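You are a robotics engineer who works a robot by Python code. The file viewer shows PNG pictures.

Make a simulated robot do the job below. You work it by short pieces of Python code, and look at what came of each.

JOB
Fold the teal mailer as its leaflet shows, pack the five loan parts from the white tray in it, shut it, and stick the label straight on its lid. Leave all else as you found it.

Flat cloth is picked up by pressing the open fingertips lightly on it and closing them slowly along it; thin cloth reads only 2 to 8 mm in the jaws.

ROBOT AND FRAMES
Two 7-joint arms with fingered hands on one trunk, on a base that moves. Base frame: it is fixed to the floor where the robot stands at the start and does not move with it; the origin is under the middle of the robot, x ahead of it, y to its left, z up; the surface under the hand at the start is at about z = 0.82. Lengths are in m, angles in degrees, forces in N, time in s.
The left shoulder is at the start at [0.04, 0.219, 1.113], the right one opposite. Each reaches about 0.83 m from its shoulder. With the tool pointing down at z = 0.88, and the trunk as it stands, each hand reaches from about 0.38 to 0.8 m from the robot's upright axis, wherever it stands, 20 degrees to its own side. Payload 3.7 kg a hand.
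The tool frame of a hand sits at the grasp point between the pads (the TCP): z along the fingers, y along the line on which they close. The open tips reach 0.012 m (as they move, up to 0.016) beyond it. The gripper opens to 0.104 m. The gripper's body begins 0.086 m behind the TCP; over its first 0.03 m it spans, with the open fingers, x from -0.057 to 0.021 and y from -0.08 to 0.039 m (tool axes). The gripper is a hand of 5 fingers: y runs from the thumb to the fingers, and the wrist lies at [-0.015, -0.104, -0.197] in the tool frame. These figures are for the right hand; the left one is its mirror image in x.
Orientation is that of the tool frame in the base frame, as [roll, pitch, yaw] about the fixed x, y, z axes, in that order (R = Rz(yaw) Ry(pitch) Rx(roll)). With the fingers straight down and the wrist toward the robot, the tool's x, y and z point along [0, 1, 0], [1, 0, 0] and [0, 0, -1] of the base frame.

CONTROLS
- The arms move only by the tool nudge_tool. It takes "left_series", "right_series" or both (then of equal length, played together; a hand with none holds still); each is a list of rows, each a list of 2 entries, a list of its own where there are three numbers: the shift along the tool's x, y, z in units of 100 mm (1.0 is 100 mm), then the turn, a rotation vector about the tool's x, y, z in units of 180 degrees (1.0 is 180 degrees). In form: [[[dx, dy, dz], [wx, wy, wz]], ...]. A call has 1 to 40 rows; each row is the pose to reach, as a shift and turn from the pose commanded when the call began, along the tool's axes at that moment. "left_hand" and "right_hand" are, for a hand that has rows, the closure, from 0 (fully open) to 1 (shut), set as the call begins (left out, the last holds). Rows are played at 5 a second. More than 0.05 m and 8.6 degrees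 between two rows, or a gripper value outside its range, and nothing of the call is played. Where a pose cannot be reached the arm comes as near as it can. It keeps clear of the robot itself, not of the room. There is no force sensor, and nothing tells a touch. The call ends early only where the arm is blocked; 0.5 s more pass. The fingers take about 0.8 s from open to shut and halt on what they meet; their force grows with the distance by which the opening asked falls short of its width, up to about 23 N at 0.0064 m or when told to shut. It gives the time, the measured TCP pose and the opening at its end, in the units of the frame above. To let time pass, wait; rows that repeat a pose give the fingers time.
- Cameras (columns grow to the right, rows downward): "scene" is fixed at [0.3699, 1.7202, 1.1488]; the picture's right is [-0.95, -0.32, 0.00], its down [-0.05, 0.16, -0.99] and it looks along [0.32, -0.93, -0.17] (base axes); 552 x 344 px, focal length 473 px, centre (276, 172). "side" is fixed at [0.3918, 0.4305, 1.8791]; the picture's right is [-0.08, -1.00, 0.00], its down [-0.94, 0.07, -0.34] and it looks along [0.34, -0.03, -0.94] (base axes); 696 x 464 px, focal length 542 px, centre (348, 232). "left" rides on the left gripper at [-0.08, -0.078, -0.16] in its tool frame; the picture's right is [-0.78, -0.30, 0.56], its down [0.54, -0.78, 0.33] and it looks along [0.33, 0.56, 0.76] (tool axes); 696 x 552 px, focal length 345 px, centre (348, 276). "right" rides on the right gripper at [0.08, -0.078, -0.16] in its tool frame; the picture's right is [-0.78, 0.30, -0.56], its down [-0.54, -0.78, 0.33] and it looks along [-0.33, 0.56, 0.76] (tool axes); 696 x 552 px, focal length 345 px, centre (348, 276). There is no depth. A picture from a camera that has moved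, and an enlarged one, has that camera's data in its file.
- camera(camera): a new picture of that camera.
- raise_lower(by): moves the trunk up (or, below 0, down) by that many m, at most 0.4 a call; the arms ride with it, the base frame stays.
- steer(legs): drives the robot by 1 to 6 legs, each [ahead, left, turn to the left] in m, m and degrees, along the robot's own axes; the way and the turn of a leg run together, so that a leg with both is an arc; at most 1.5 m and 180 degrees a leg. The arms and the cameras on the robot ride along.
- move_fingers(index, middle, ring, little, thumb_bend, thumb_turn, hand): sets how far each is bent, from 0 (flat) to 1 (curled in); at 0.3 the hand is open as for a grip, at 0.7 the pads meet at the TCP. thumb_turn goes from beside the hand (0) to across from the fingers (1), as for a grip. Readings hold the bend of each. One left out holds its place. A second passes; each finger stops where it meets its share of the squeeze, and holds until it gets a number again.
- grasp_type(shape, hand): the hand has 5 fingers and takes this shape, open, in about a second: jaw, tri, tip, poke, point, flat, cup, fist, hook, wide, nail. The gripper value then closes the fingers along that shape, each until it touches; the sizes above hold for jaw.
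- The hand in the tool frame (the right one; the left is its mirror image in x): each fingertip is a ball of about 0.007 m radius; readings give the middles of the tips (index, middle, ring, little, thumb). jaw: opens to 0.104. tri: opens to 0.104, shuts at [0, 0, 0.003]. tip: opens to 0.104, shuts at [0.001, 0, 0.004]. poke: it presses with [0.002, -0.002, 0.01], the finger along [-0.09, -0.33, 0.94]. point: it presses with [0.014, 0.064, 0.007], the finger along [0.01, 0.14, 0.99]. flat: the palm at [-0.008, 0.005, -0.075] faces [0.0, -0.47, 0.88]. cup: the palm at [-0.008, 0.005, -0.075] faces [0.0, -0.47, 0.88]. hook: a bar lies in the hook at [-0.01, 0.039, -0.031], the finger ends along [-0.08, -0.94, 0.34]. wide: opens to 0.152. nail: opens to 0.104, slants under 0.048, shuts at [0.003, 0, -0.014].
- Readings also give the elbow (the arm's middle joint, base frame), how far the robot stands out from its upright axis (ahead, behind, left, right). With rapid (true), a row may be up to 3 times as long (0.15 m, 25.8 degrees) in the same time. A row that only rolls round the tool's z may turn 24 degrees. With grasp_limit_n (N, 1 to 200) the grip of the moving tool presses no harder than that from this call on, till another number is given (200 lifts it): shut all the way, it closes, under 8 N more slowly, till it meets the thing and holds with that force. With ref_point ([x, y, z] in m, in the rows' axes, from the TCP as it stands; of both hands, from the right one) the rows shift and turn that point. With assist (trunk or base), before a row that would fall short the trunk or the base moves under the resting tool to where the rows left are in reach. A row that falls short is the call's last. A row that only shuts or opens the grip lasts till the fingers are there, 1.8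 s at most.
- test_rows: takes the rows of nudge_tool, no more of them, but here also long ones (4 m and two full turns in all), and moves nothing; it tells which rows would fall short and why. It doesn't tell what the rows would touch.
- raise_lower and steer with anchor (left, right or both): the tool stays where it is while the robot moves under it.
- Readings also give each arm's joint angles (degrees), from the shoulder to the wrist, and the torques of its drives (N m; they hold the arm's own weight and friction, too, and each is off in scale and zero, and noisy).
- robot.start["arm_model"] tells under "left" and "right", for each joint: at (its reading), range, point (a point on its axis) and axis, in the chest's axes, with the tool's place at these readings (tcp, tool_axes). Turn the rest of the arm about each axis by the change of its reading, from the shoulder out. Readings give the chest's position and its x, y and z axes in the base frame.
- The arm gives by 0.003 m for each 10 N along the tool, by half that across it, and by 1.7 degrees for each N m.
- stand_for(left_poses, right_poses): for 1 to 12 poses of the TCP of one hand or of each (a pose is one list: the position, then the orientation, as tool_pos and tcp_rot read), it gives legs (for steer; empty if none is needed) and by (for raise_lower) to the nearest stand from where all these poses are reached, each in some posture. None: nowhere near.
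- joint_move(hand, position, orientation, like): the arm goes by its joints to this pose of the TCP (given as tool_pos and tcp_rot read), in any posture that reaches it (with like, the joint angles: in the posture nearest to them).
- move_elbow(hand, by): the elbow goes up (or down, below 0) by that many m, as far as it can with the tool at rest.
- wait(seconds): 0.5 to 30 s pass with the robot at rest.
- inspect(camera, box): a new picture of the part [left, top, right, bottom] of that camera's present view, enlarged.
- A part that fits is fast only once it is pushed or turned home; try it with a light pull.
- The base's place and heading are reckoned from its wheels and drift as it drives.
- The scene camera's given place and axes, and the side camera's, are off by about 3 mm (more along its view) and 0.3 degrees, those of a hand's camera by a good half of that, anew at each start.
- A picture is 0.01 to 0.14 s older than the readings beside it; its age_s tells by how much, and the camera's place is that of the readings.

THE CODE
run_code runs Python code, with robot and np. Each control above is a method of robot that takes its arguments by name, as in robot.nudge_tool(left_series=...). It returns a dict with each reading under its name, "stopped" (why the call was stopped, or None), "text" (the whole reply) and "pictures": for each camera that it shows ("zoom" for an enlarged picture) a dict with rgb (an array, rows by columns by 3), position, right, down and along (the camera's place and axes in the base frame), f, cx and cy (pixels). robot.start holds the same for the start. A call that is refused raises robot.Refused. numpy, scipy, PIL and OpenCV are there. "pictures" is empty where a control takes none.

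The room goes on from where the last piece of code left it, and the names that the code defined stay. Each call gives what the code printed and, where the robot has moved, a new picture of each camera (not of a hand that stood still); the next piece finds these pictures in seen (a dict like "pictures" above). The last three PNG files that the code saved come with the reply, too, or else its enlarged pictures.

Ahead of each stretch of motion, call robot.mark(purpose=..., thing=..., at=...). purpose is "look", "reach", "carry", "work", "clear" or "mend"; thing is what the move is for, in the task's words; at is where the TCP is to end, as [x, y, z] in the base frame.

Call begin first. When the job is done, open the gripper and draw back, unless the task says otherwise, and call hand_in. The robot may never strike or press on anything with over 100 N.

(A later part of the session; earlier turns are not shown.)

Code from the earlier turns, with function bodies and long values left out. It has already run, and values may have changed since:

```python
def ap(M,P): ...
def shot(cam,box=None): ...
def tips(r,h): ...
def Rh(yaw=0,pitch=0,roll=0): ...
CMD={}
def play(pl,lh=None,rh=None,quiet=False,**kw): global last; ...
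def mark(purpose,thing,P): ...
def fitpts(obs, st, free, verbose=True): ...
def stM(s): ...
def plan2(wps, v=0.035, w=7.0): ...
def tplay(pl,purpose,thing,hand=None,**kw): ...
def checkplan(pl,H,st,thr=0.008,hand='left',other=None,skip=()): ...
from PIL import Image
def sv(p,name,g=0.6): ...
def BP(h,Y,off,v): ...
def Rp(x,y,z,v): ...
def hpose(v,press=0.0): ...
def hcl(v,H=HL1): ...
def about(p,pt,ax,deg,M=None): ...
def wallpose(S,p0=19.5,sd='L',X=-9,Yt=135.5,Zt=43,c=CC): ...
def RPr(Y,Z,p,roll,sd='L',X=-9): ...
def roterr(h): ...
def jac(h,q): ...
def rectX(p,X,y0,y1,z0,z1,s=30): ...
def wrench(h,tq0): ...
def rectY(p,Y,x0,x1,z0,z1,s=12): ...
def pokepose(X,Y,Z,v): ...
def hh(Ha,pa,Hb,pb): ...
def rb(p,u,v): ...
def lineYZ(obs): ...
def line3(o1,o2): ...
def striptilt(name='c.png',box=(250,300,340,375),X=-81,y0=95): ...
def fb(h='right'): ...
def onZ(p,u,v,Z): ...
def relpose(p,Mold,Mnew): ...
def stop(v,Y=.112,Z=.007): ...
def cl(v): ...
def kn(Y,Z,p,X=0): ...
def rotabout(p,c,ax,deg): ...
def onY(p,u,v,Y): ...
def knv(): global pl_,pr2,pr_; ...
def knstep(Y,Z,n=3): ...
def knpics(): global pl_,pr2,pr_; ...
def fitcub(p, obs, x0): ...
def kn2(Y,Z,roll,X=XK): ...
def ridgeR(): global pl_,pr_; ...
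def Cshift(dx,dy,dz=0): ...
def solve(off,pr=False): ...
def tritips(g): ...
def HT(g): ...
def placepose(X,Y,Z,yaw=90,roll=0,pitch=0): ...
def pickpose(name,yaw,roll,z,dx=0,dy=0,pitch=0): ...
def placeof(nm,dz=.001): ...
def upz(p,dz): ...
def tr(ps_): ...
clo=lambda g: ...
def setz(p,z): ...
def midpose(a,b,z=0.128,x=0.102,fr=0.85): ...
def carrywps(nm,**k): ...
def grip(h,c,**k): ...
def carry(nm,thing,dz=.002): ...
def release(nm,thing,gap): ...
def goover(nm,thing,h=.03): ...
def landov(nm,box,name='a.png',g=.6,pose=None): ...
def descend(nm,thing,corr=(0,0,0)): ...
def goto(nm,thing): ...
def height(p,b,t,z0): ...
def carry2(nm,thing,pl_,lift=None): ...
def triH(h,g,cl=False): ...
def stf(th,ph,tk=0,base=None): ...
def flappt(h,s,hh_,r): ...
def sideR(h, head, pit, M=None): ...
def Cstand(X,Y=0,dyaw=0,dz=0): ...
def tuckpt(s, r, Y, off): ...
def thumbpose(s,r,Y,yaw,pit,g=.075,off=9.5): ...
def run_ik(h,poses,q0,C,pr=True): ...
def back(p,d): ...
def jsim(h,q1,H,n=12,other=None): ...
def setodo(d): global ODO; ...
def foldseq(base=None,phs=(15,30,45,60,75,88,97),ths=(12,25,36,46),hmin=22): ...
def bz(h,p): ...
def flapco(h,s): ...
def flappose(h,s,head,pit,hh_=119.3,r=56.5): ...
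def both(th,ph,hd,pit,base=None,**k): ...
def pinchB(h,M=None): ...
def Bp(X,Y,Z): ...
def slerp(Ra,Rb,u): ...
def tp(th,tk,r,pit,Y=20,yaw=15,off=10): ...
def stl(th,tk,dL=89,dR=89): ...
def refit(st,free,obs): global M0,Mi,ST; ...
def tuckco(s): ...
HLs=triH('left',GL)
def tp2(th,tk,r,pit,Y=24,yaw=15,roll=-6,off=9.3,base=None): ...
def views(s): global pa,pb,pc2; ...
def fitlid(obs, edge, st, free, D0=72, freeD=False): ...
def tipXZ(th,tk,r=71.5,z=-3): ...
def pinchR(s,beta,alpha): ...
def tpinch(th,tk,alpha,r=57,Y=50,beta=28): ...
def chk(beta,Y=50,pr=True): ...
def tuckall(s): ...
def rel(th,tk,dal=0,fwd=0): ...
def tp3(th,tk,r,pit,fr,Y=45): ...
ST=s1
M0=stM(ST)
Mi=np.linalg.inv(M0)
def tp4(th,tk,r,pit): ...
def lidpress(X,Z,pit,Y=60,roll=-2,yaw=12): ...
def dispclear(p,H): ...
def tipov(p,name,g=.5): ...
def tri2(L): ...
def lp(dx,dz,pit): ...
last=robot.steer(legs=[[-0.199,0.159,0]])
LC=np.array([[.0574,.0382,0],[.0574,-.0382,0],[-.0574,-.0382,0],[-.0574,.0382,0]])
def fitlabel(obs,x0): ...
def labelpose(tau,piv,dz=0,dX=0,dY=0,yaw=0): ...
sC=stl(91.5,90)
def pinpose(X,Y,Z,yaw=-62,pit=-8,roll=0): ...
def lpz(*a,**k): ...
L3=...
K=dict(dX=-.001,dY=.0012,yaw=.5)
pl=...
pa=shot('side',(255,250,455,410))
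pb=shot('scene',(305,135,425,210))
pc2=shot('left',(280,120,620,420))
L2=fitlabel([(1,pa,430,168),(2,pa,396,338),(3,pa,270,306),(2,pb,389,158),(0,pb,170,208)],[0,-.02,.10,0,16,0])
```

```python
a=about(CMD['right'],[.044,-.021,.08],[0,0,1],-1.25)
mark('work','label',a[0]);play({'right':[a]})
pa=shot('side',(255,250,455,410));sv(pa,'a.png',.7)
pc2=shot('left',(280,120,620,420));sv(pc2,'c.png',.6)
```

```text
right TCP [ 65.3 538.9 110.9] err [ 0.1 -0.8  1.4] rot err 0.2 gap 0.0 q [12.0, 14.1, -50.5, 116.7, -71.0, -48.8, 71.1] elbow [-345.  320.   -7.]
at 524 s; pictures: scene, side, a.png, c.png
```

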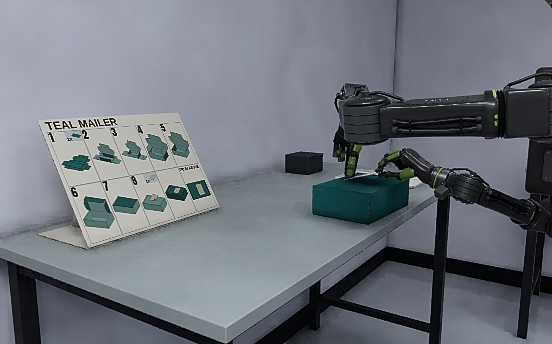

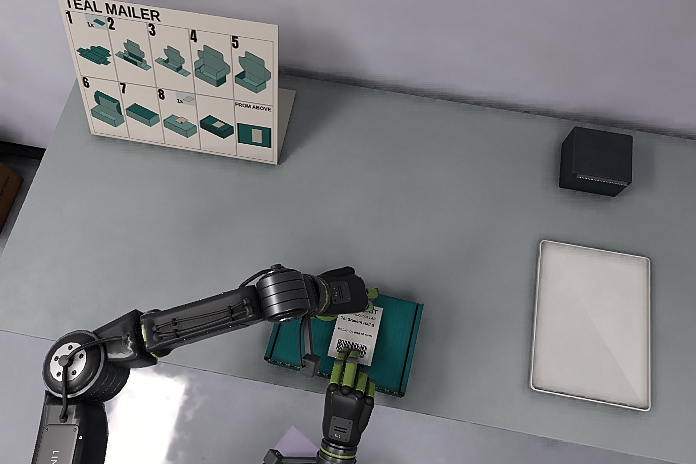

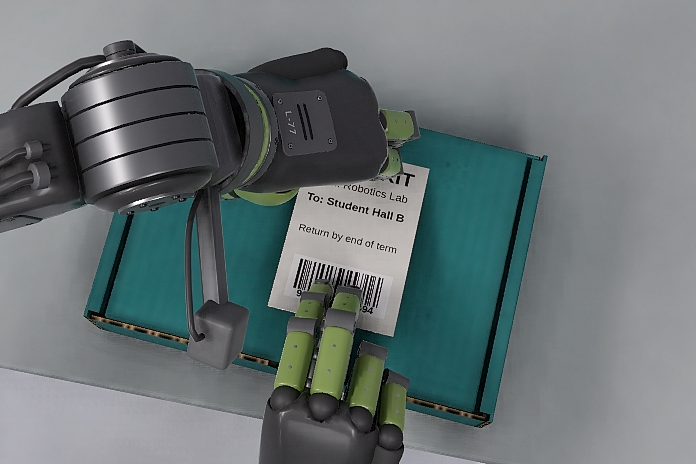

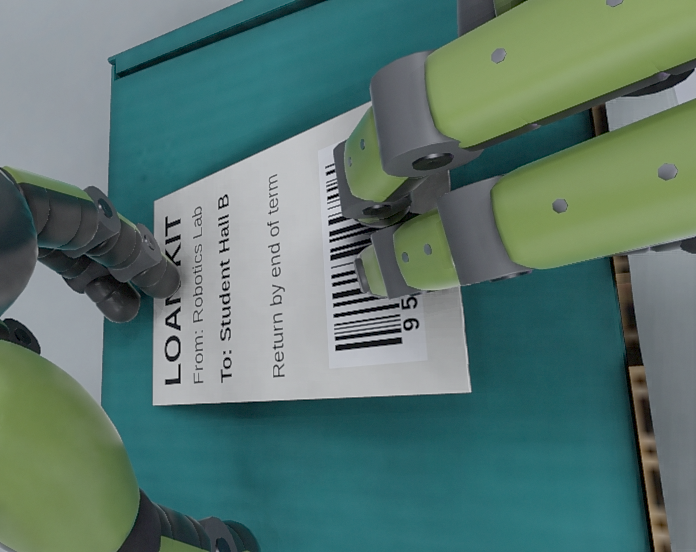

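```python
L2=fitlabel([(1,pa,429,169),(2,pa,393,337),(3,pa,268,305),(0,pb,170,208)],[0,-.02,.10,0,16,0])
a=CMD['right'];b=CMD['left'];Xb=M0[:3,0]
pl=plan2([dict(right=(a[0]-Xb*.012,a[1]),left=upz(b,-.002),v=.005),dict(right=(a[0]-Xb*.028,a[1]),left=upz(b,-.0045),v=.007),dict(right=(a[0]-Xb*.065+[0,0,.004],a[1]),v=.016)])
pl={h:[CMD[h]]+pl[h] for h in pl};print(len(pl['left']))
tplay(pl,'clear','label','right',rh=clo(.011));print((ap(Mi,tips(last,'left'))*1e3).round(1)[[0,1,4]])
pa=shot('side',(255,250,455,410));sv(pa,'a.png',.7)
pb=shot('scene',(305,135,425,210));sv(pb,'b.png',.6)
pc2=shot('left',(280,120,620,420));sv(pc2,'c.png',.6)
```

```text
label in box frame [  1.5 -19.3  95.7] rpy [ 0.3 17.8  0.7] res [0.2, 0.4, 0.4, -0.3, -0.5, 0.3, -0.4, -0.1]
9
left TCP [141.6 571.4  99.4] err [ 0.5 -0.7  3.9] rot err 0.8 gap 0.0749 q [84.7, 22.5, -79.2, 79.6, 79.1, -67.8, -2.8] elbow [-34. 884. 273.]
right TCP [  1.5 543.9 112.5] err [ 1.2  0.4 -1. ] rot err 0.1 gap 0.0108 q [4.1, 16.8, -54.7, 126.2, -76.7, -52.4, 68.7] elbow [-388.  308.  -11.]
[[ 43.2 -21.7  86.3]
 [ 60.  -14.1  87. ]
 [ 10.3  60.3  99.4]]
at 528 s; pictures: scene, right, left, side, a.png, b.png, c.png
```

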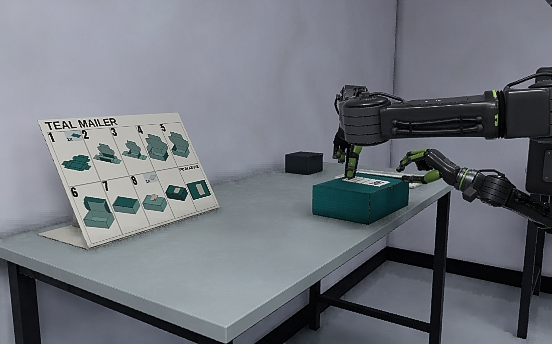

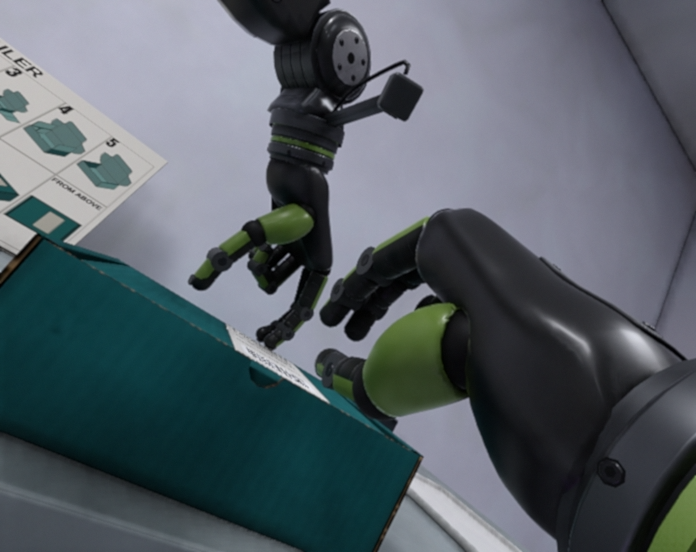

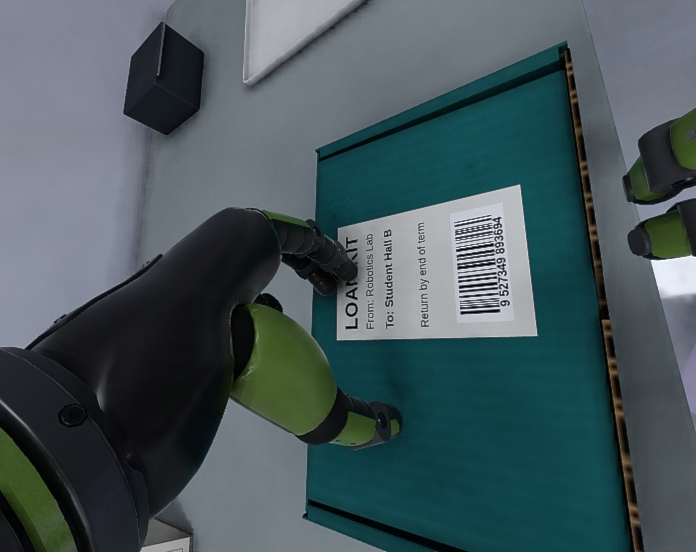

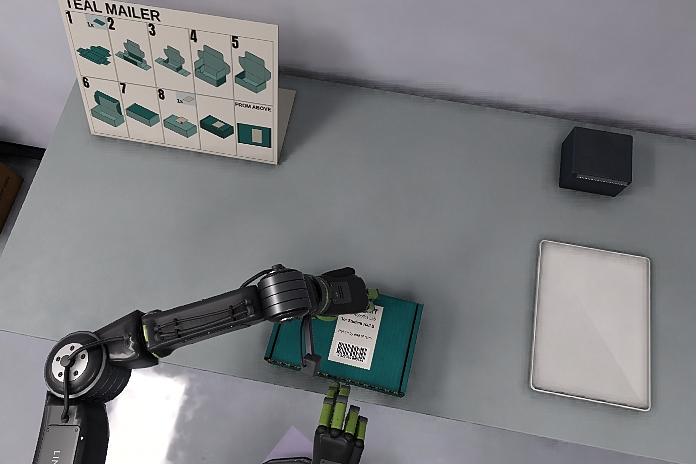

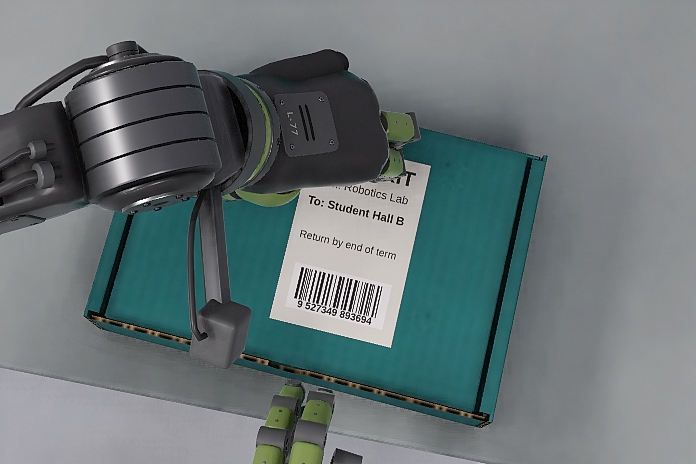

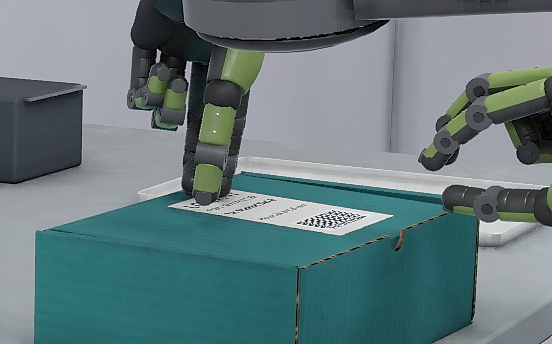

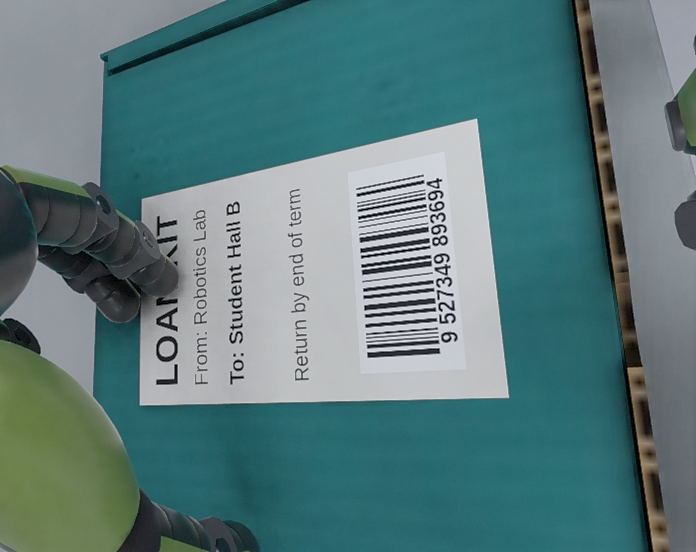

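```python
L2=fitlabel([(1,pa,431,166),(2,pa,390,348),(3,pa,270,318),(0,pb,167,207),(2,pb,394,216),(3,pb,340,236)],[0,-.02,.08,0,0,0])
print((np.array([L2[0]+L2[1]@c for c in LC])*1e3).round(1))
zs=lambda X: 78.5-(83-X)*np.tan(np.radians(2.0))+9
def pz(X,Y,d): return pinpose(X,Y,zs(X)-d,roll=2)
a=CMD['right'];RW=(Bp(-45,-265,150),M0[:3,:3]@Rh(10,58,0))
pl=plan2([dict(left=pinpose(40,-21,95,roll=5),right=(a[0]+M0[:3,:3]@np.array([0,-.04,.02]),a[1]),v=.03,n=1.5),dict(left=pinpose(-4,-22,95,roll=2),right=(Bp(-85,-170,145),slerp(a[1],RW[1],.6)),v=.04),dict(left=pz(-8,-24,5.5),right=RW,v=.03,n=3)])
pl={h:pl[h]+[pl[h][-1]]*3 for h in pl}
checkplan(pl,triH('right',.10),sC,.015,'right',other=HLs);print(len(pl['left']))
tplay(pl,'work','label','left');print((ap(Mi,tips(last,'left'))*1e3).round(1)[[0,1,4]])
pa=shot('side',(255,250,455,410));sv(pa,'a.png',.7)
pb=shot('scene',(305,135,425,210));sv(pb,'b.png',.6)
pc2=shot('left',(240,120,600,420));sv(pc2,'c.png',.6)
```

```text
label in box frame [  1.2 -20.   76.4] rpy [-0.1 -2.1  0.5] res [0.2, 0.1, 0.5, 0.4, -0.6, 0.4, -0.3, -0.0, -0.6, -0.1, -0.0, -0.0]
[[ 58.2  18.7  78.5]
 [ 58.9 -57.7  78.6]
 [-55.8 -58.7  74.3]
 [-56.5  17.7  74.2]]
right rows 12
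12
left TCP [ 90.1 569.3  95.9] err [ 0.8 -3.   3.6] rot err 0.8 gap 0.0749 q [83.1, 26.4, -78.5, 91.5, 78.4, -69.2, 6.7] elbow [-39. 908. 265.]
right TCP [ 48.8 292.2 154. ] err [-0.3  1.1  1. ] rot err 0.1 gap 0.0108 q [2.4, 65.6, -16.7, 126.4, -31.2, -24.5, 91.5] elbow [-424.  103.  161.]
[[ -8.2 -26.9  83.4]
 [  8.6 -19.1  83. ]
 [-41.4  55.1  95.8]]
at 531 s; pictures: scene, right, left, side, a.png, b.png, c.png
```

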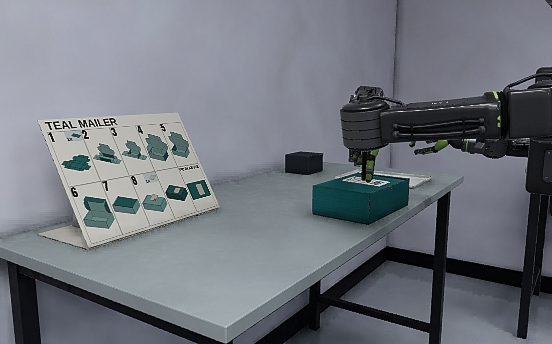

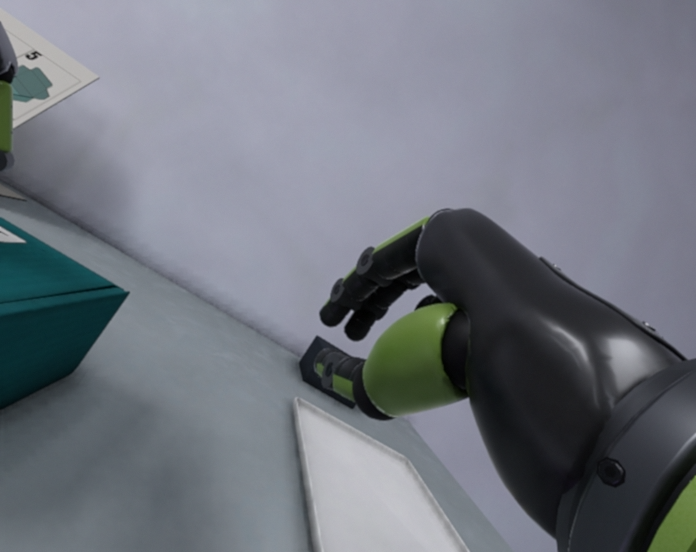

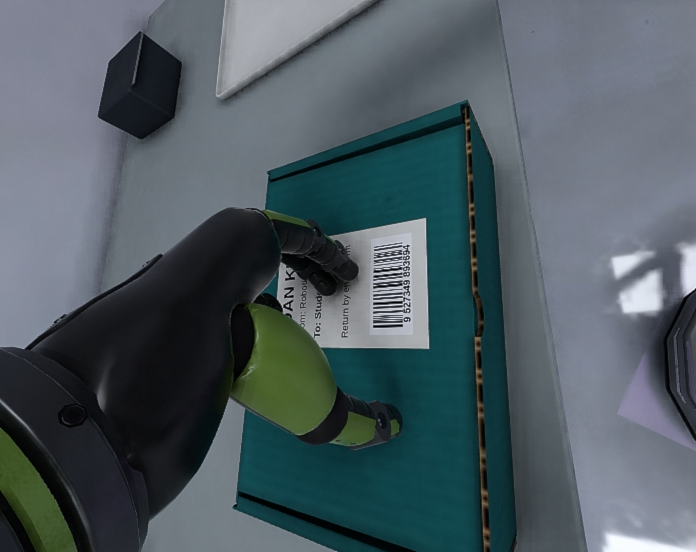

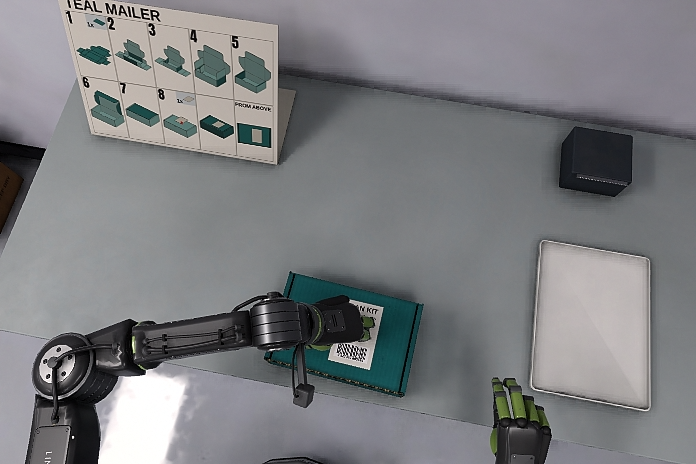

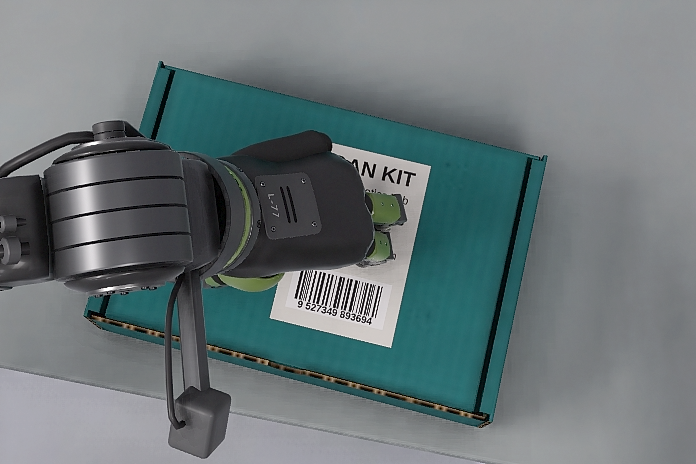

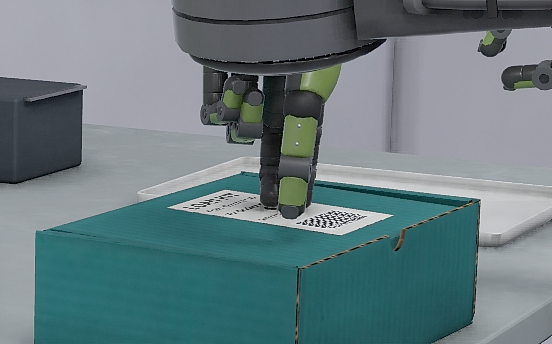

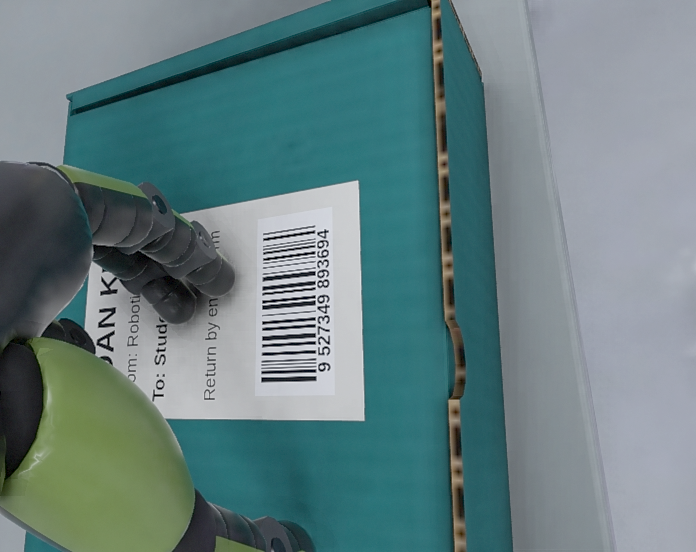

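```python
def pz(X,Y,d): return pinpose(X,Y,zs(X)-d,pit=-10,roll=2)
W=[pz(-44,-24,5.5),pz(-44,0,5.5),pz(36,0,5),pz(36,-49,5),pz(-44,-49,5.5)]
pl=plan2([dict(left=p,v=.014) for p in W]+[dict(left=upz(W[-1],.012),v=.008)]);print(len(pl['left']))
tplay(pl,'work','label','left');print((ap(Mi,tips(last,'left'))*1e3).round(1)[[0,1,4]])
pa=shot('side',(255,250,455,410));sv(pa,'a.png',.7)
pb=shot('scene',(305,135,425,210));sv(pb,'b.png',.6)
```

```text
22
left TCP [ 52.4 549.2 104.1] err [ 0.4  0.1 -0.4] rot err 0.2 gap 0.0743 q [85.1, 23.2, -79.5, 95.7, 77.7, -73.3, 14.6] elbow [-35. 888. 273.]
[[-44.7 -48.8  89.5]
 [-28.  -40.9  89. ]
 [-77.8  32.5 106.3]]
at 536 s; pictures: scene, left, side, a.png, b.png
```

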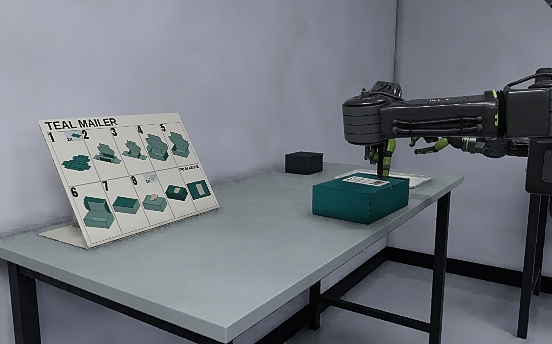

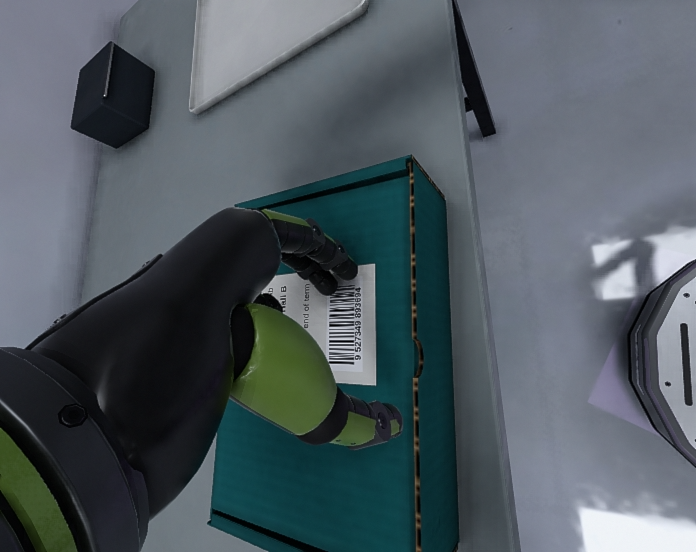

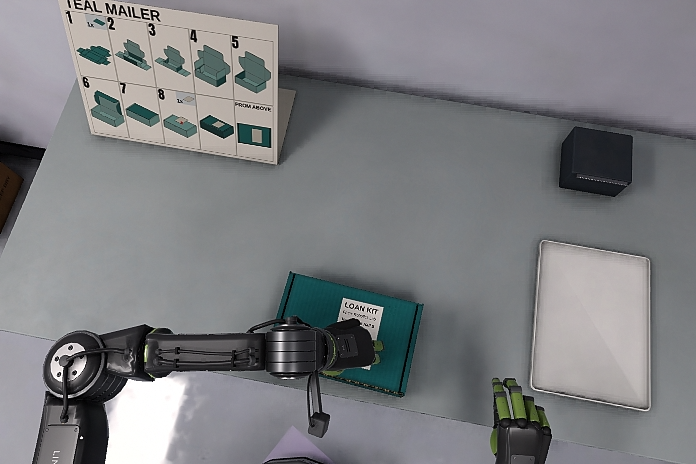

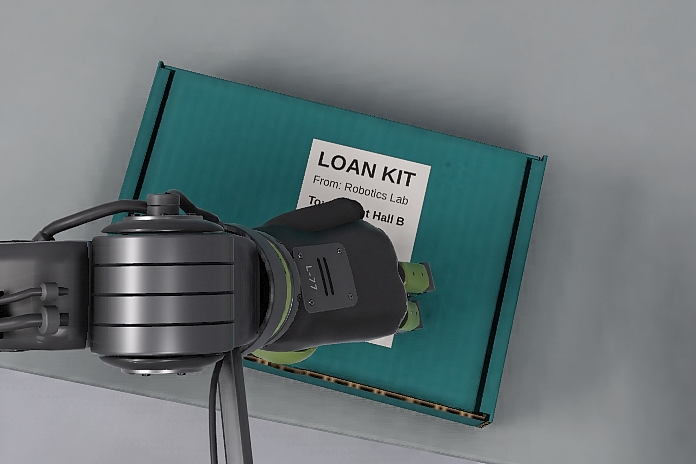

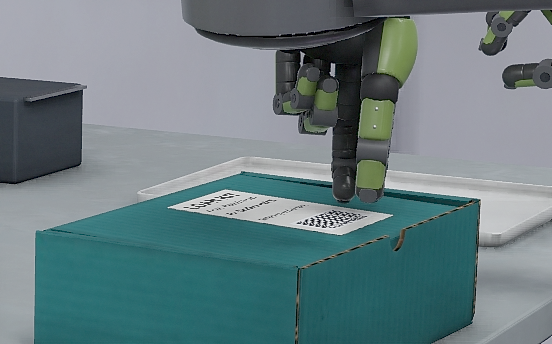

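```python
b=CMD['left'];a=CMD['right']
LE=(Bp(-70,250,205),M0[:3,:3]@Rh(-40,5,0));RE=(a[0]+[0,0,.05],a[1])
pl=plan2([dict(left=(b[0]+M0[:3,:3]@np.array([0,.02,.055]),b[1]),right=upz(a,.015),v=.03),dict(left=LE,right=RE,v=.04)])
checkplan(pl,triH('left',.104),sC,.008,'left')
tplay(pl,'clear','shut and labelled mailer','left',lh=0,rh=0,grasp_limit_n=200)
pa=shot('side',(255,255,440,410));sv(pa,'a.png',.7)
pb=shot('scene',(303,160,418,232));sv(pb,'b.png',.6)
p=shot('side');sv(p,'c.png',.8)
```

```text
left rows 11
left TCP [ 52.2 807.4 209.8] err [-2.2  0.7  1.8] rot err 0.2 gap 0.0964 q [82.2, 73.4, -62.1, 119.1, 90.0, -67.6, 11.9] elbow [-198. 1106.  298.]
right TCP [ 49.3 292.3 203.6] err [0.2 1.2 0.6] rot err 0.1 gap 0.1031 q [9.3, 72.2, -19.4, 129.3, -22.7, -28.0, 90.8] elbow [-421.   89.  209.]
at 541 s; pictures: scene, right, left, side, a.png, b.png, c.png
```

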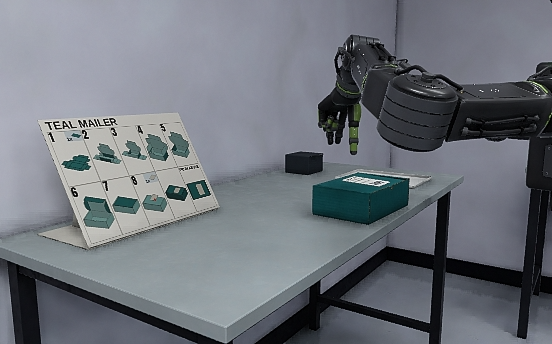

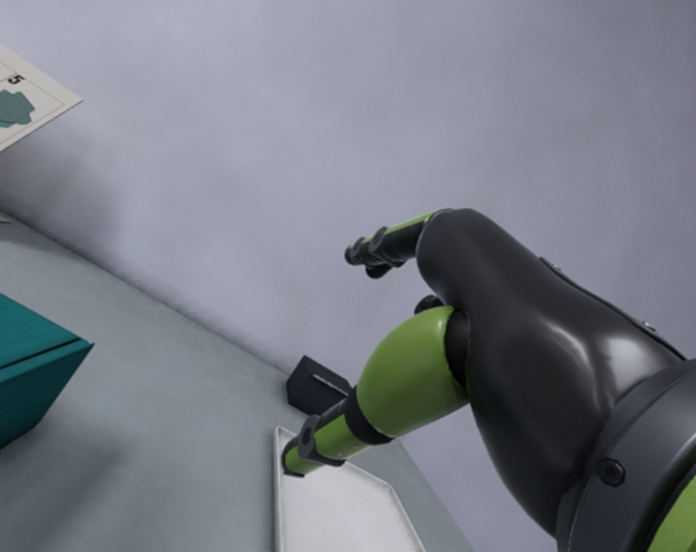

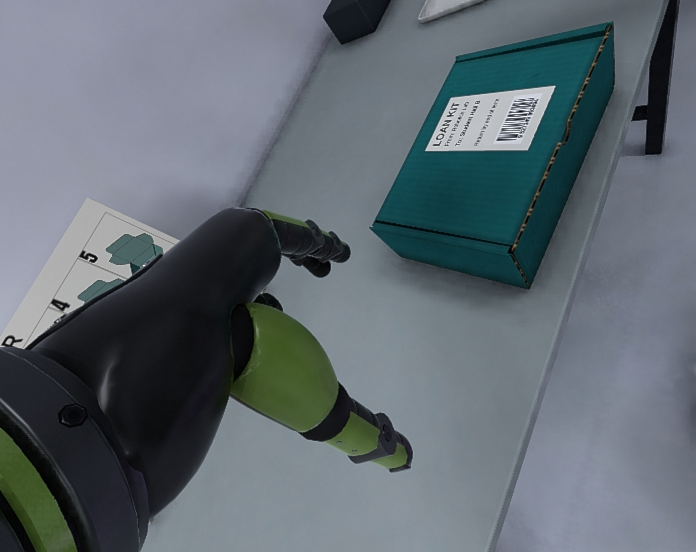

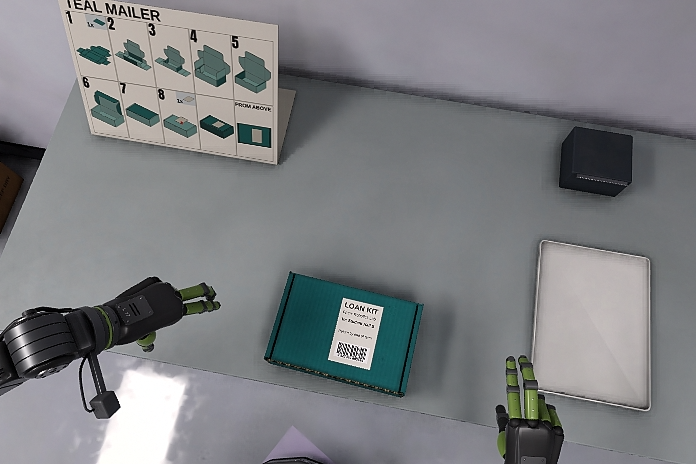

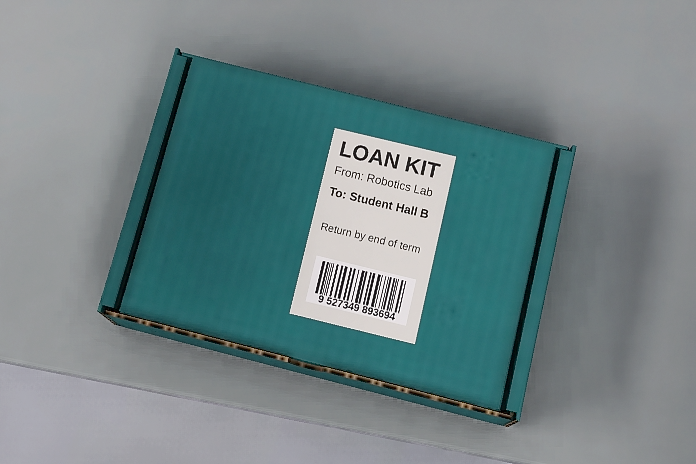

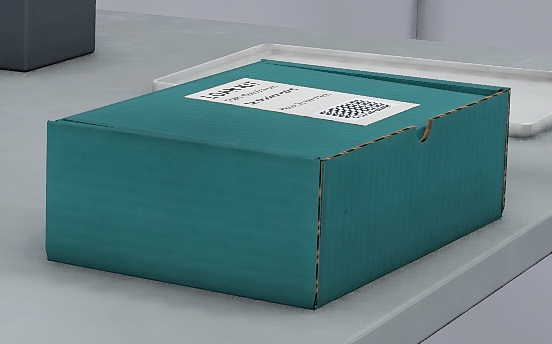

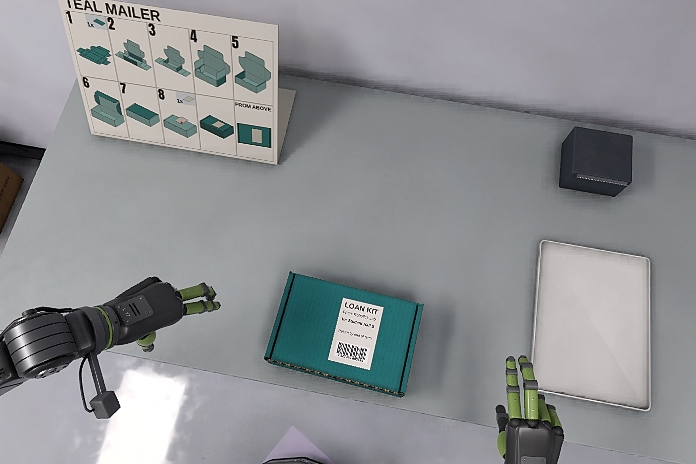

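```python
s=fitpts([('SR',(-83,-205,-3),pa,521,420),('SL',(-83,205,-3),pa,97,310),('SR',(83,-205,-3),pa,576,146),('SL',(83,205,-3),pa,175,49)],ST,['x','y','yaw'])
M0=stM(s);Mi=np.linalg.inv(M0)
L2=fitlabel([(0,pa,334,128),(1,pa,456,156),(2,pa,415,344),(3,pa,290,313),(0,pb,182,95),(2,pb,420,104),(3,pb,364,125),(1,pb,248,78)],[0,-.02,.08,0,0,0])
a0=robot.start['pictures']['side']['rgb'];a1=p['rgb']
Image.fromarray(np.concatenate([a0,a1],0)).save('a.png')
```

```text
{'x': 0.11, 'y': 0.5532, 'yaw': -3.3} res mm [-0.7, -0.0, 0.4, 0.7, -0.0, -0.2, 0.3, -0.4]
label in box frame [  0.8 -20.3  76.9] rpy [ 0.1 -1.8  0.3] res [0.8, -0.2, 0.5, 0.5, -0.3, 0.6, -0.7, 0.4, 0.9, 0.3, -0.1, 0.1, 0.1, -0.2, -2.2, -0.4]
at 541 s; pictures: a.png
```

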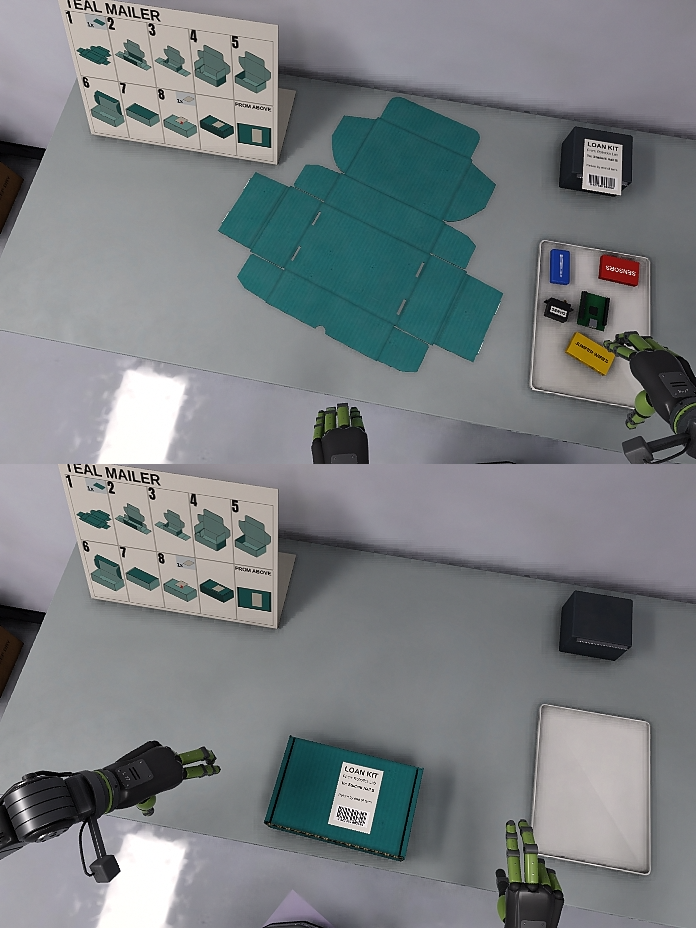

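Request:
hand_in()

```text
Handed in.
```

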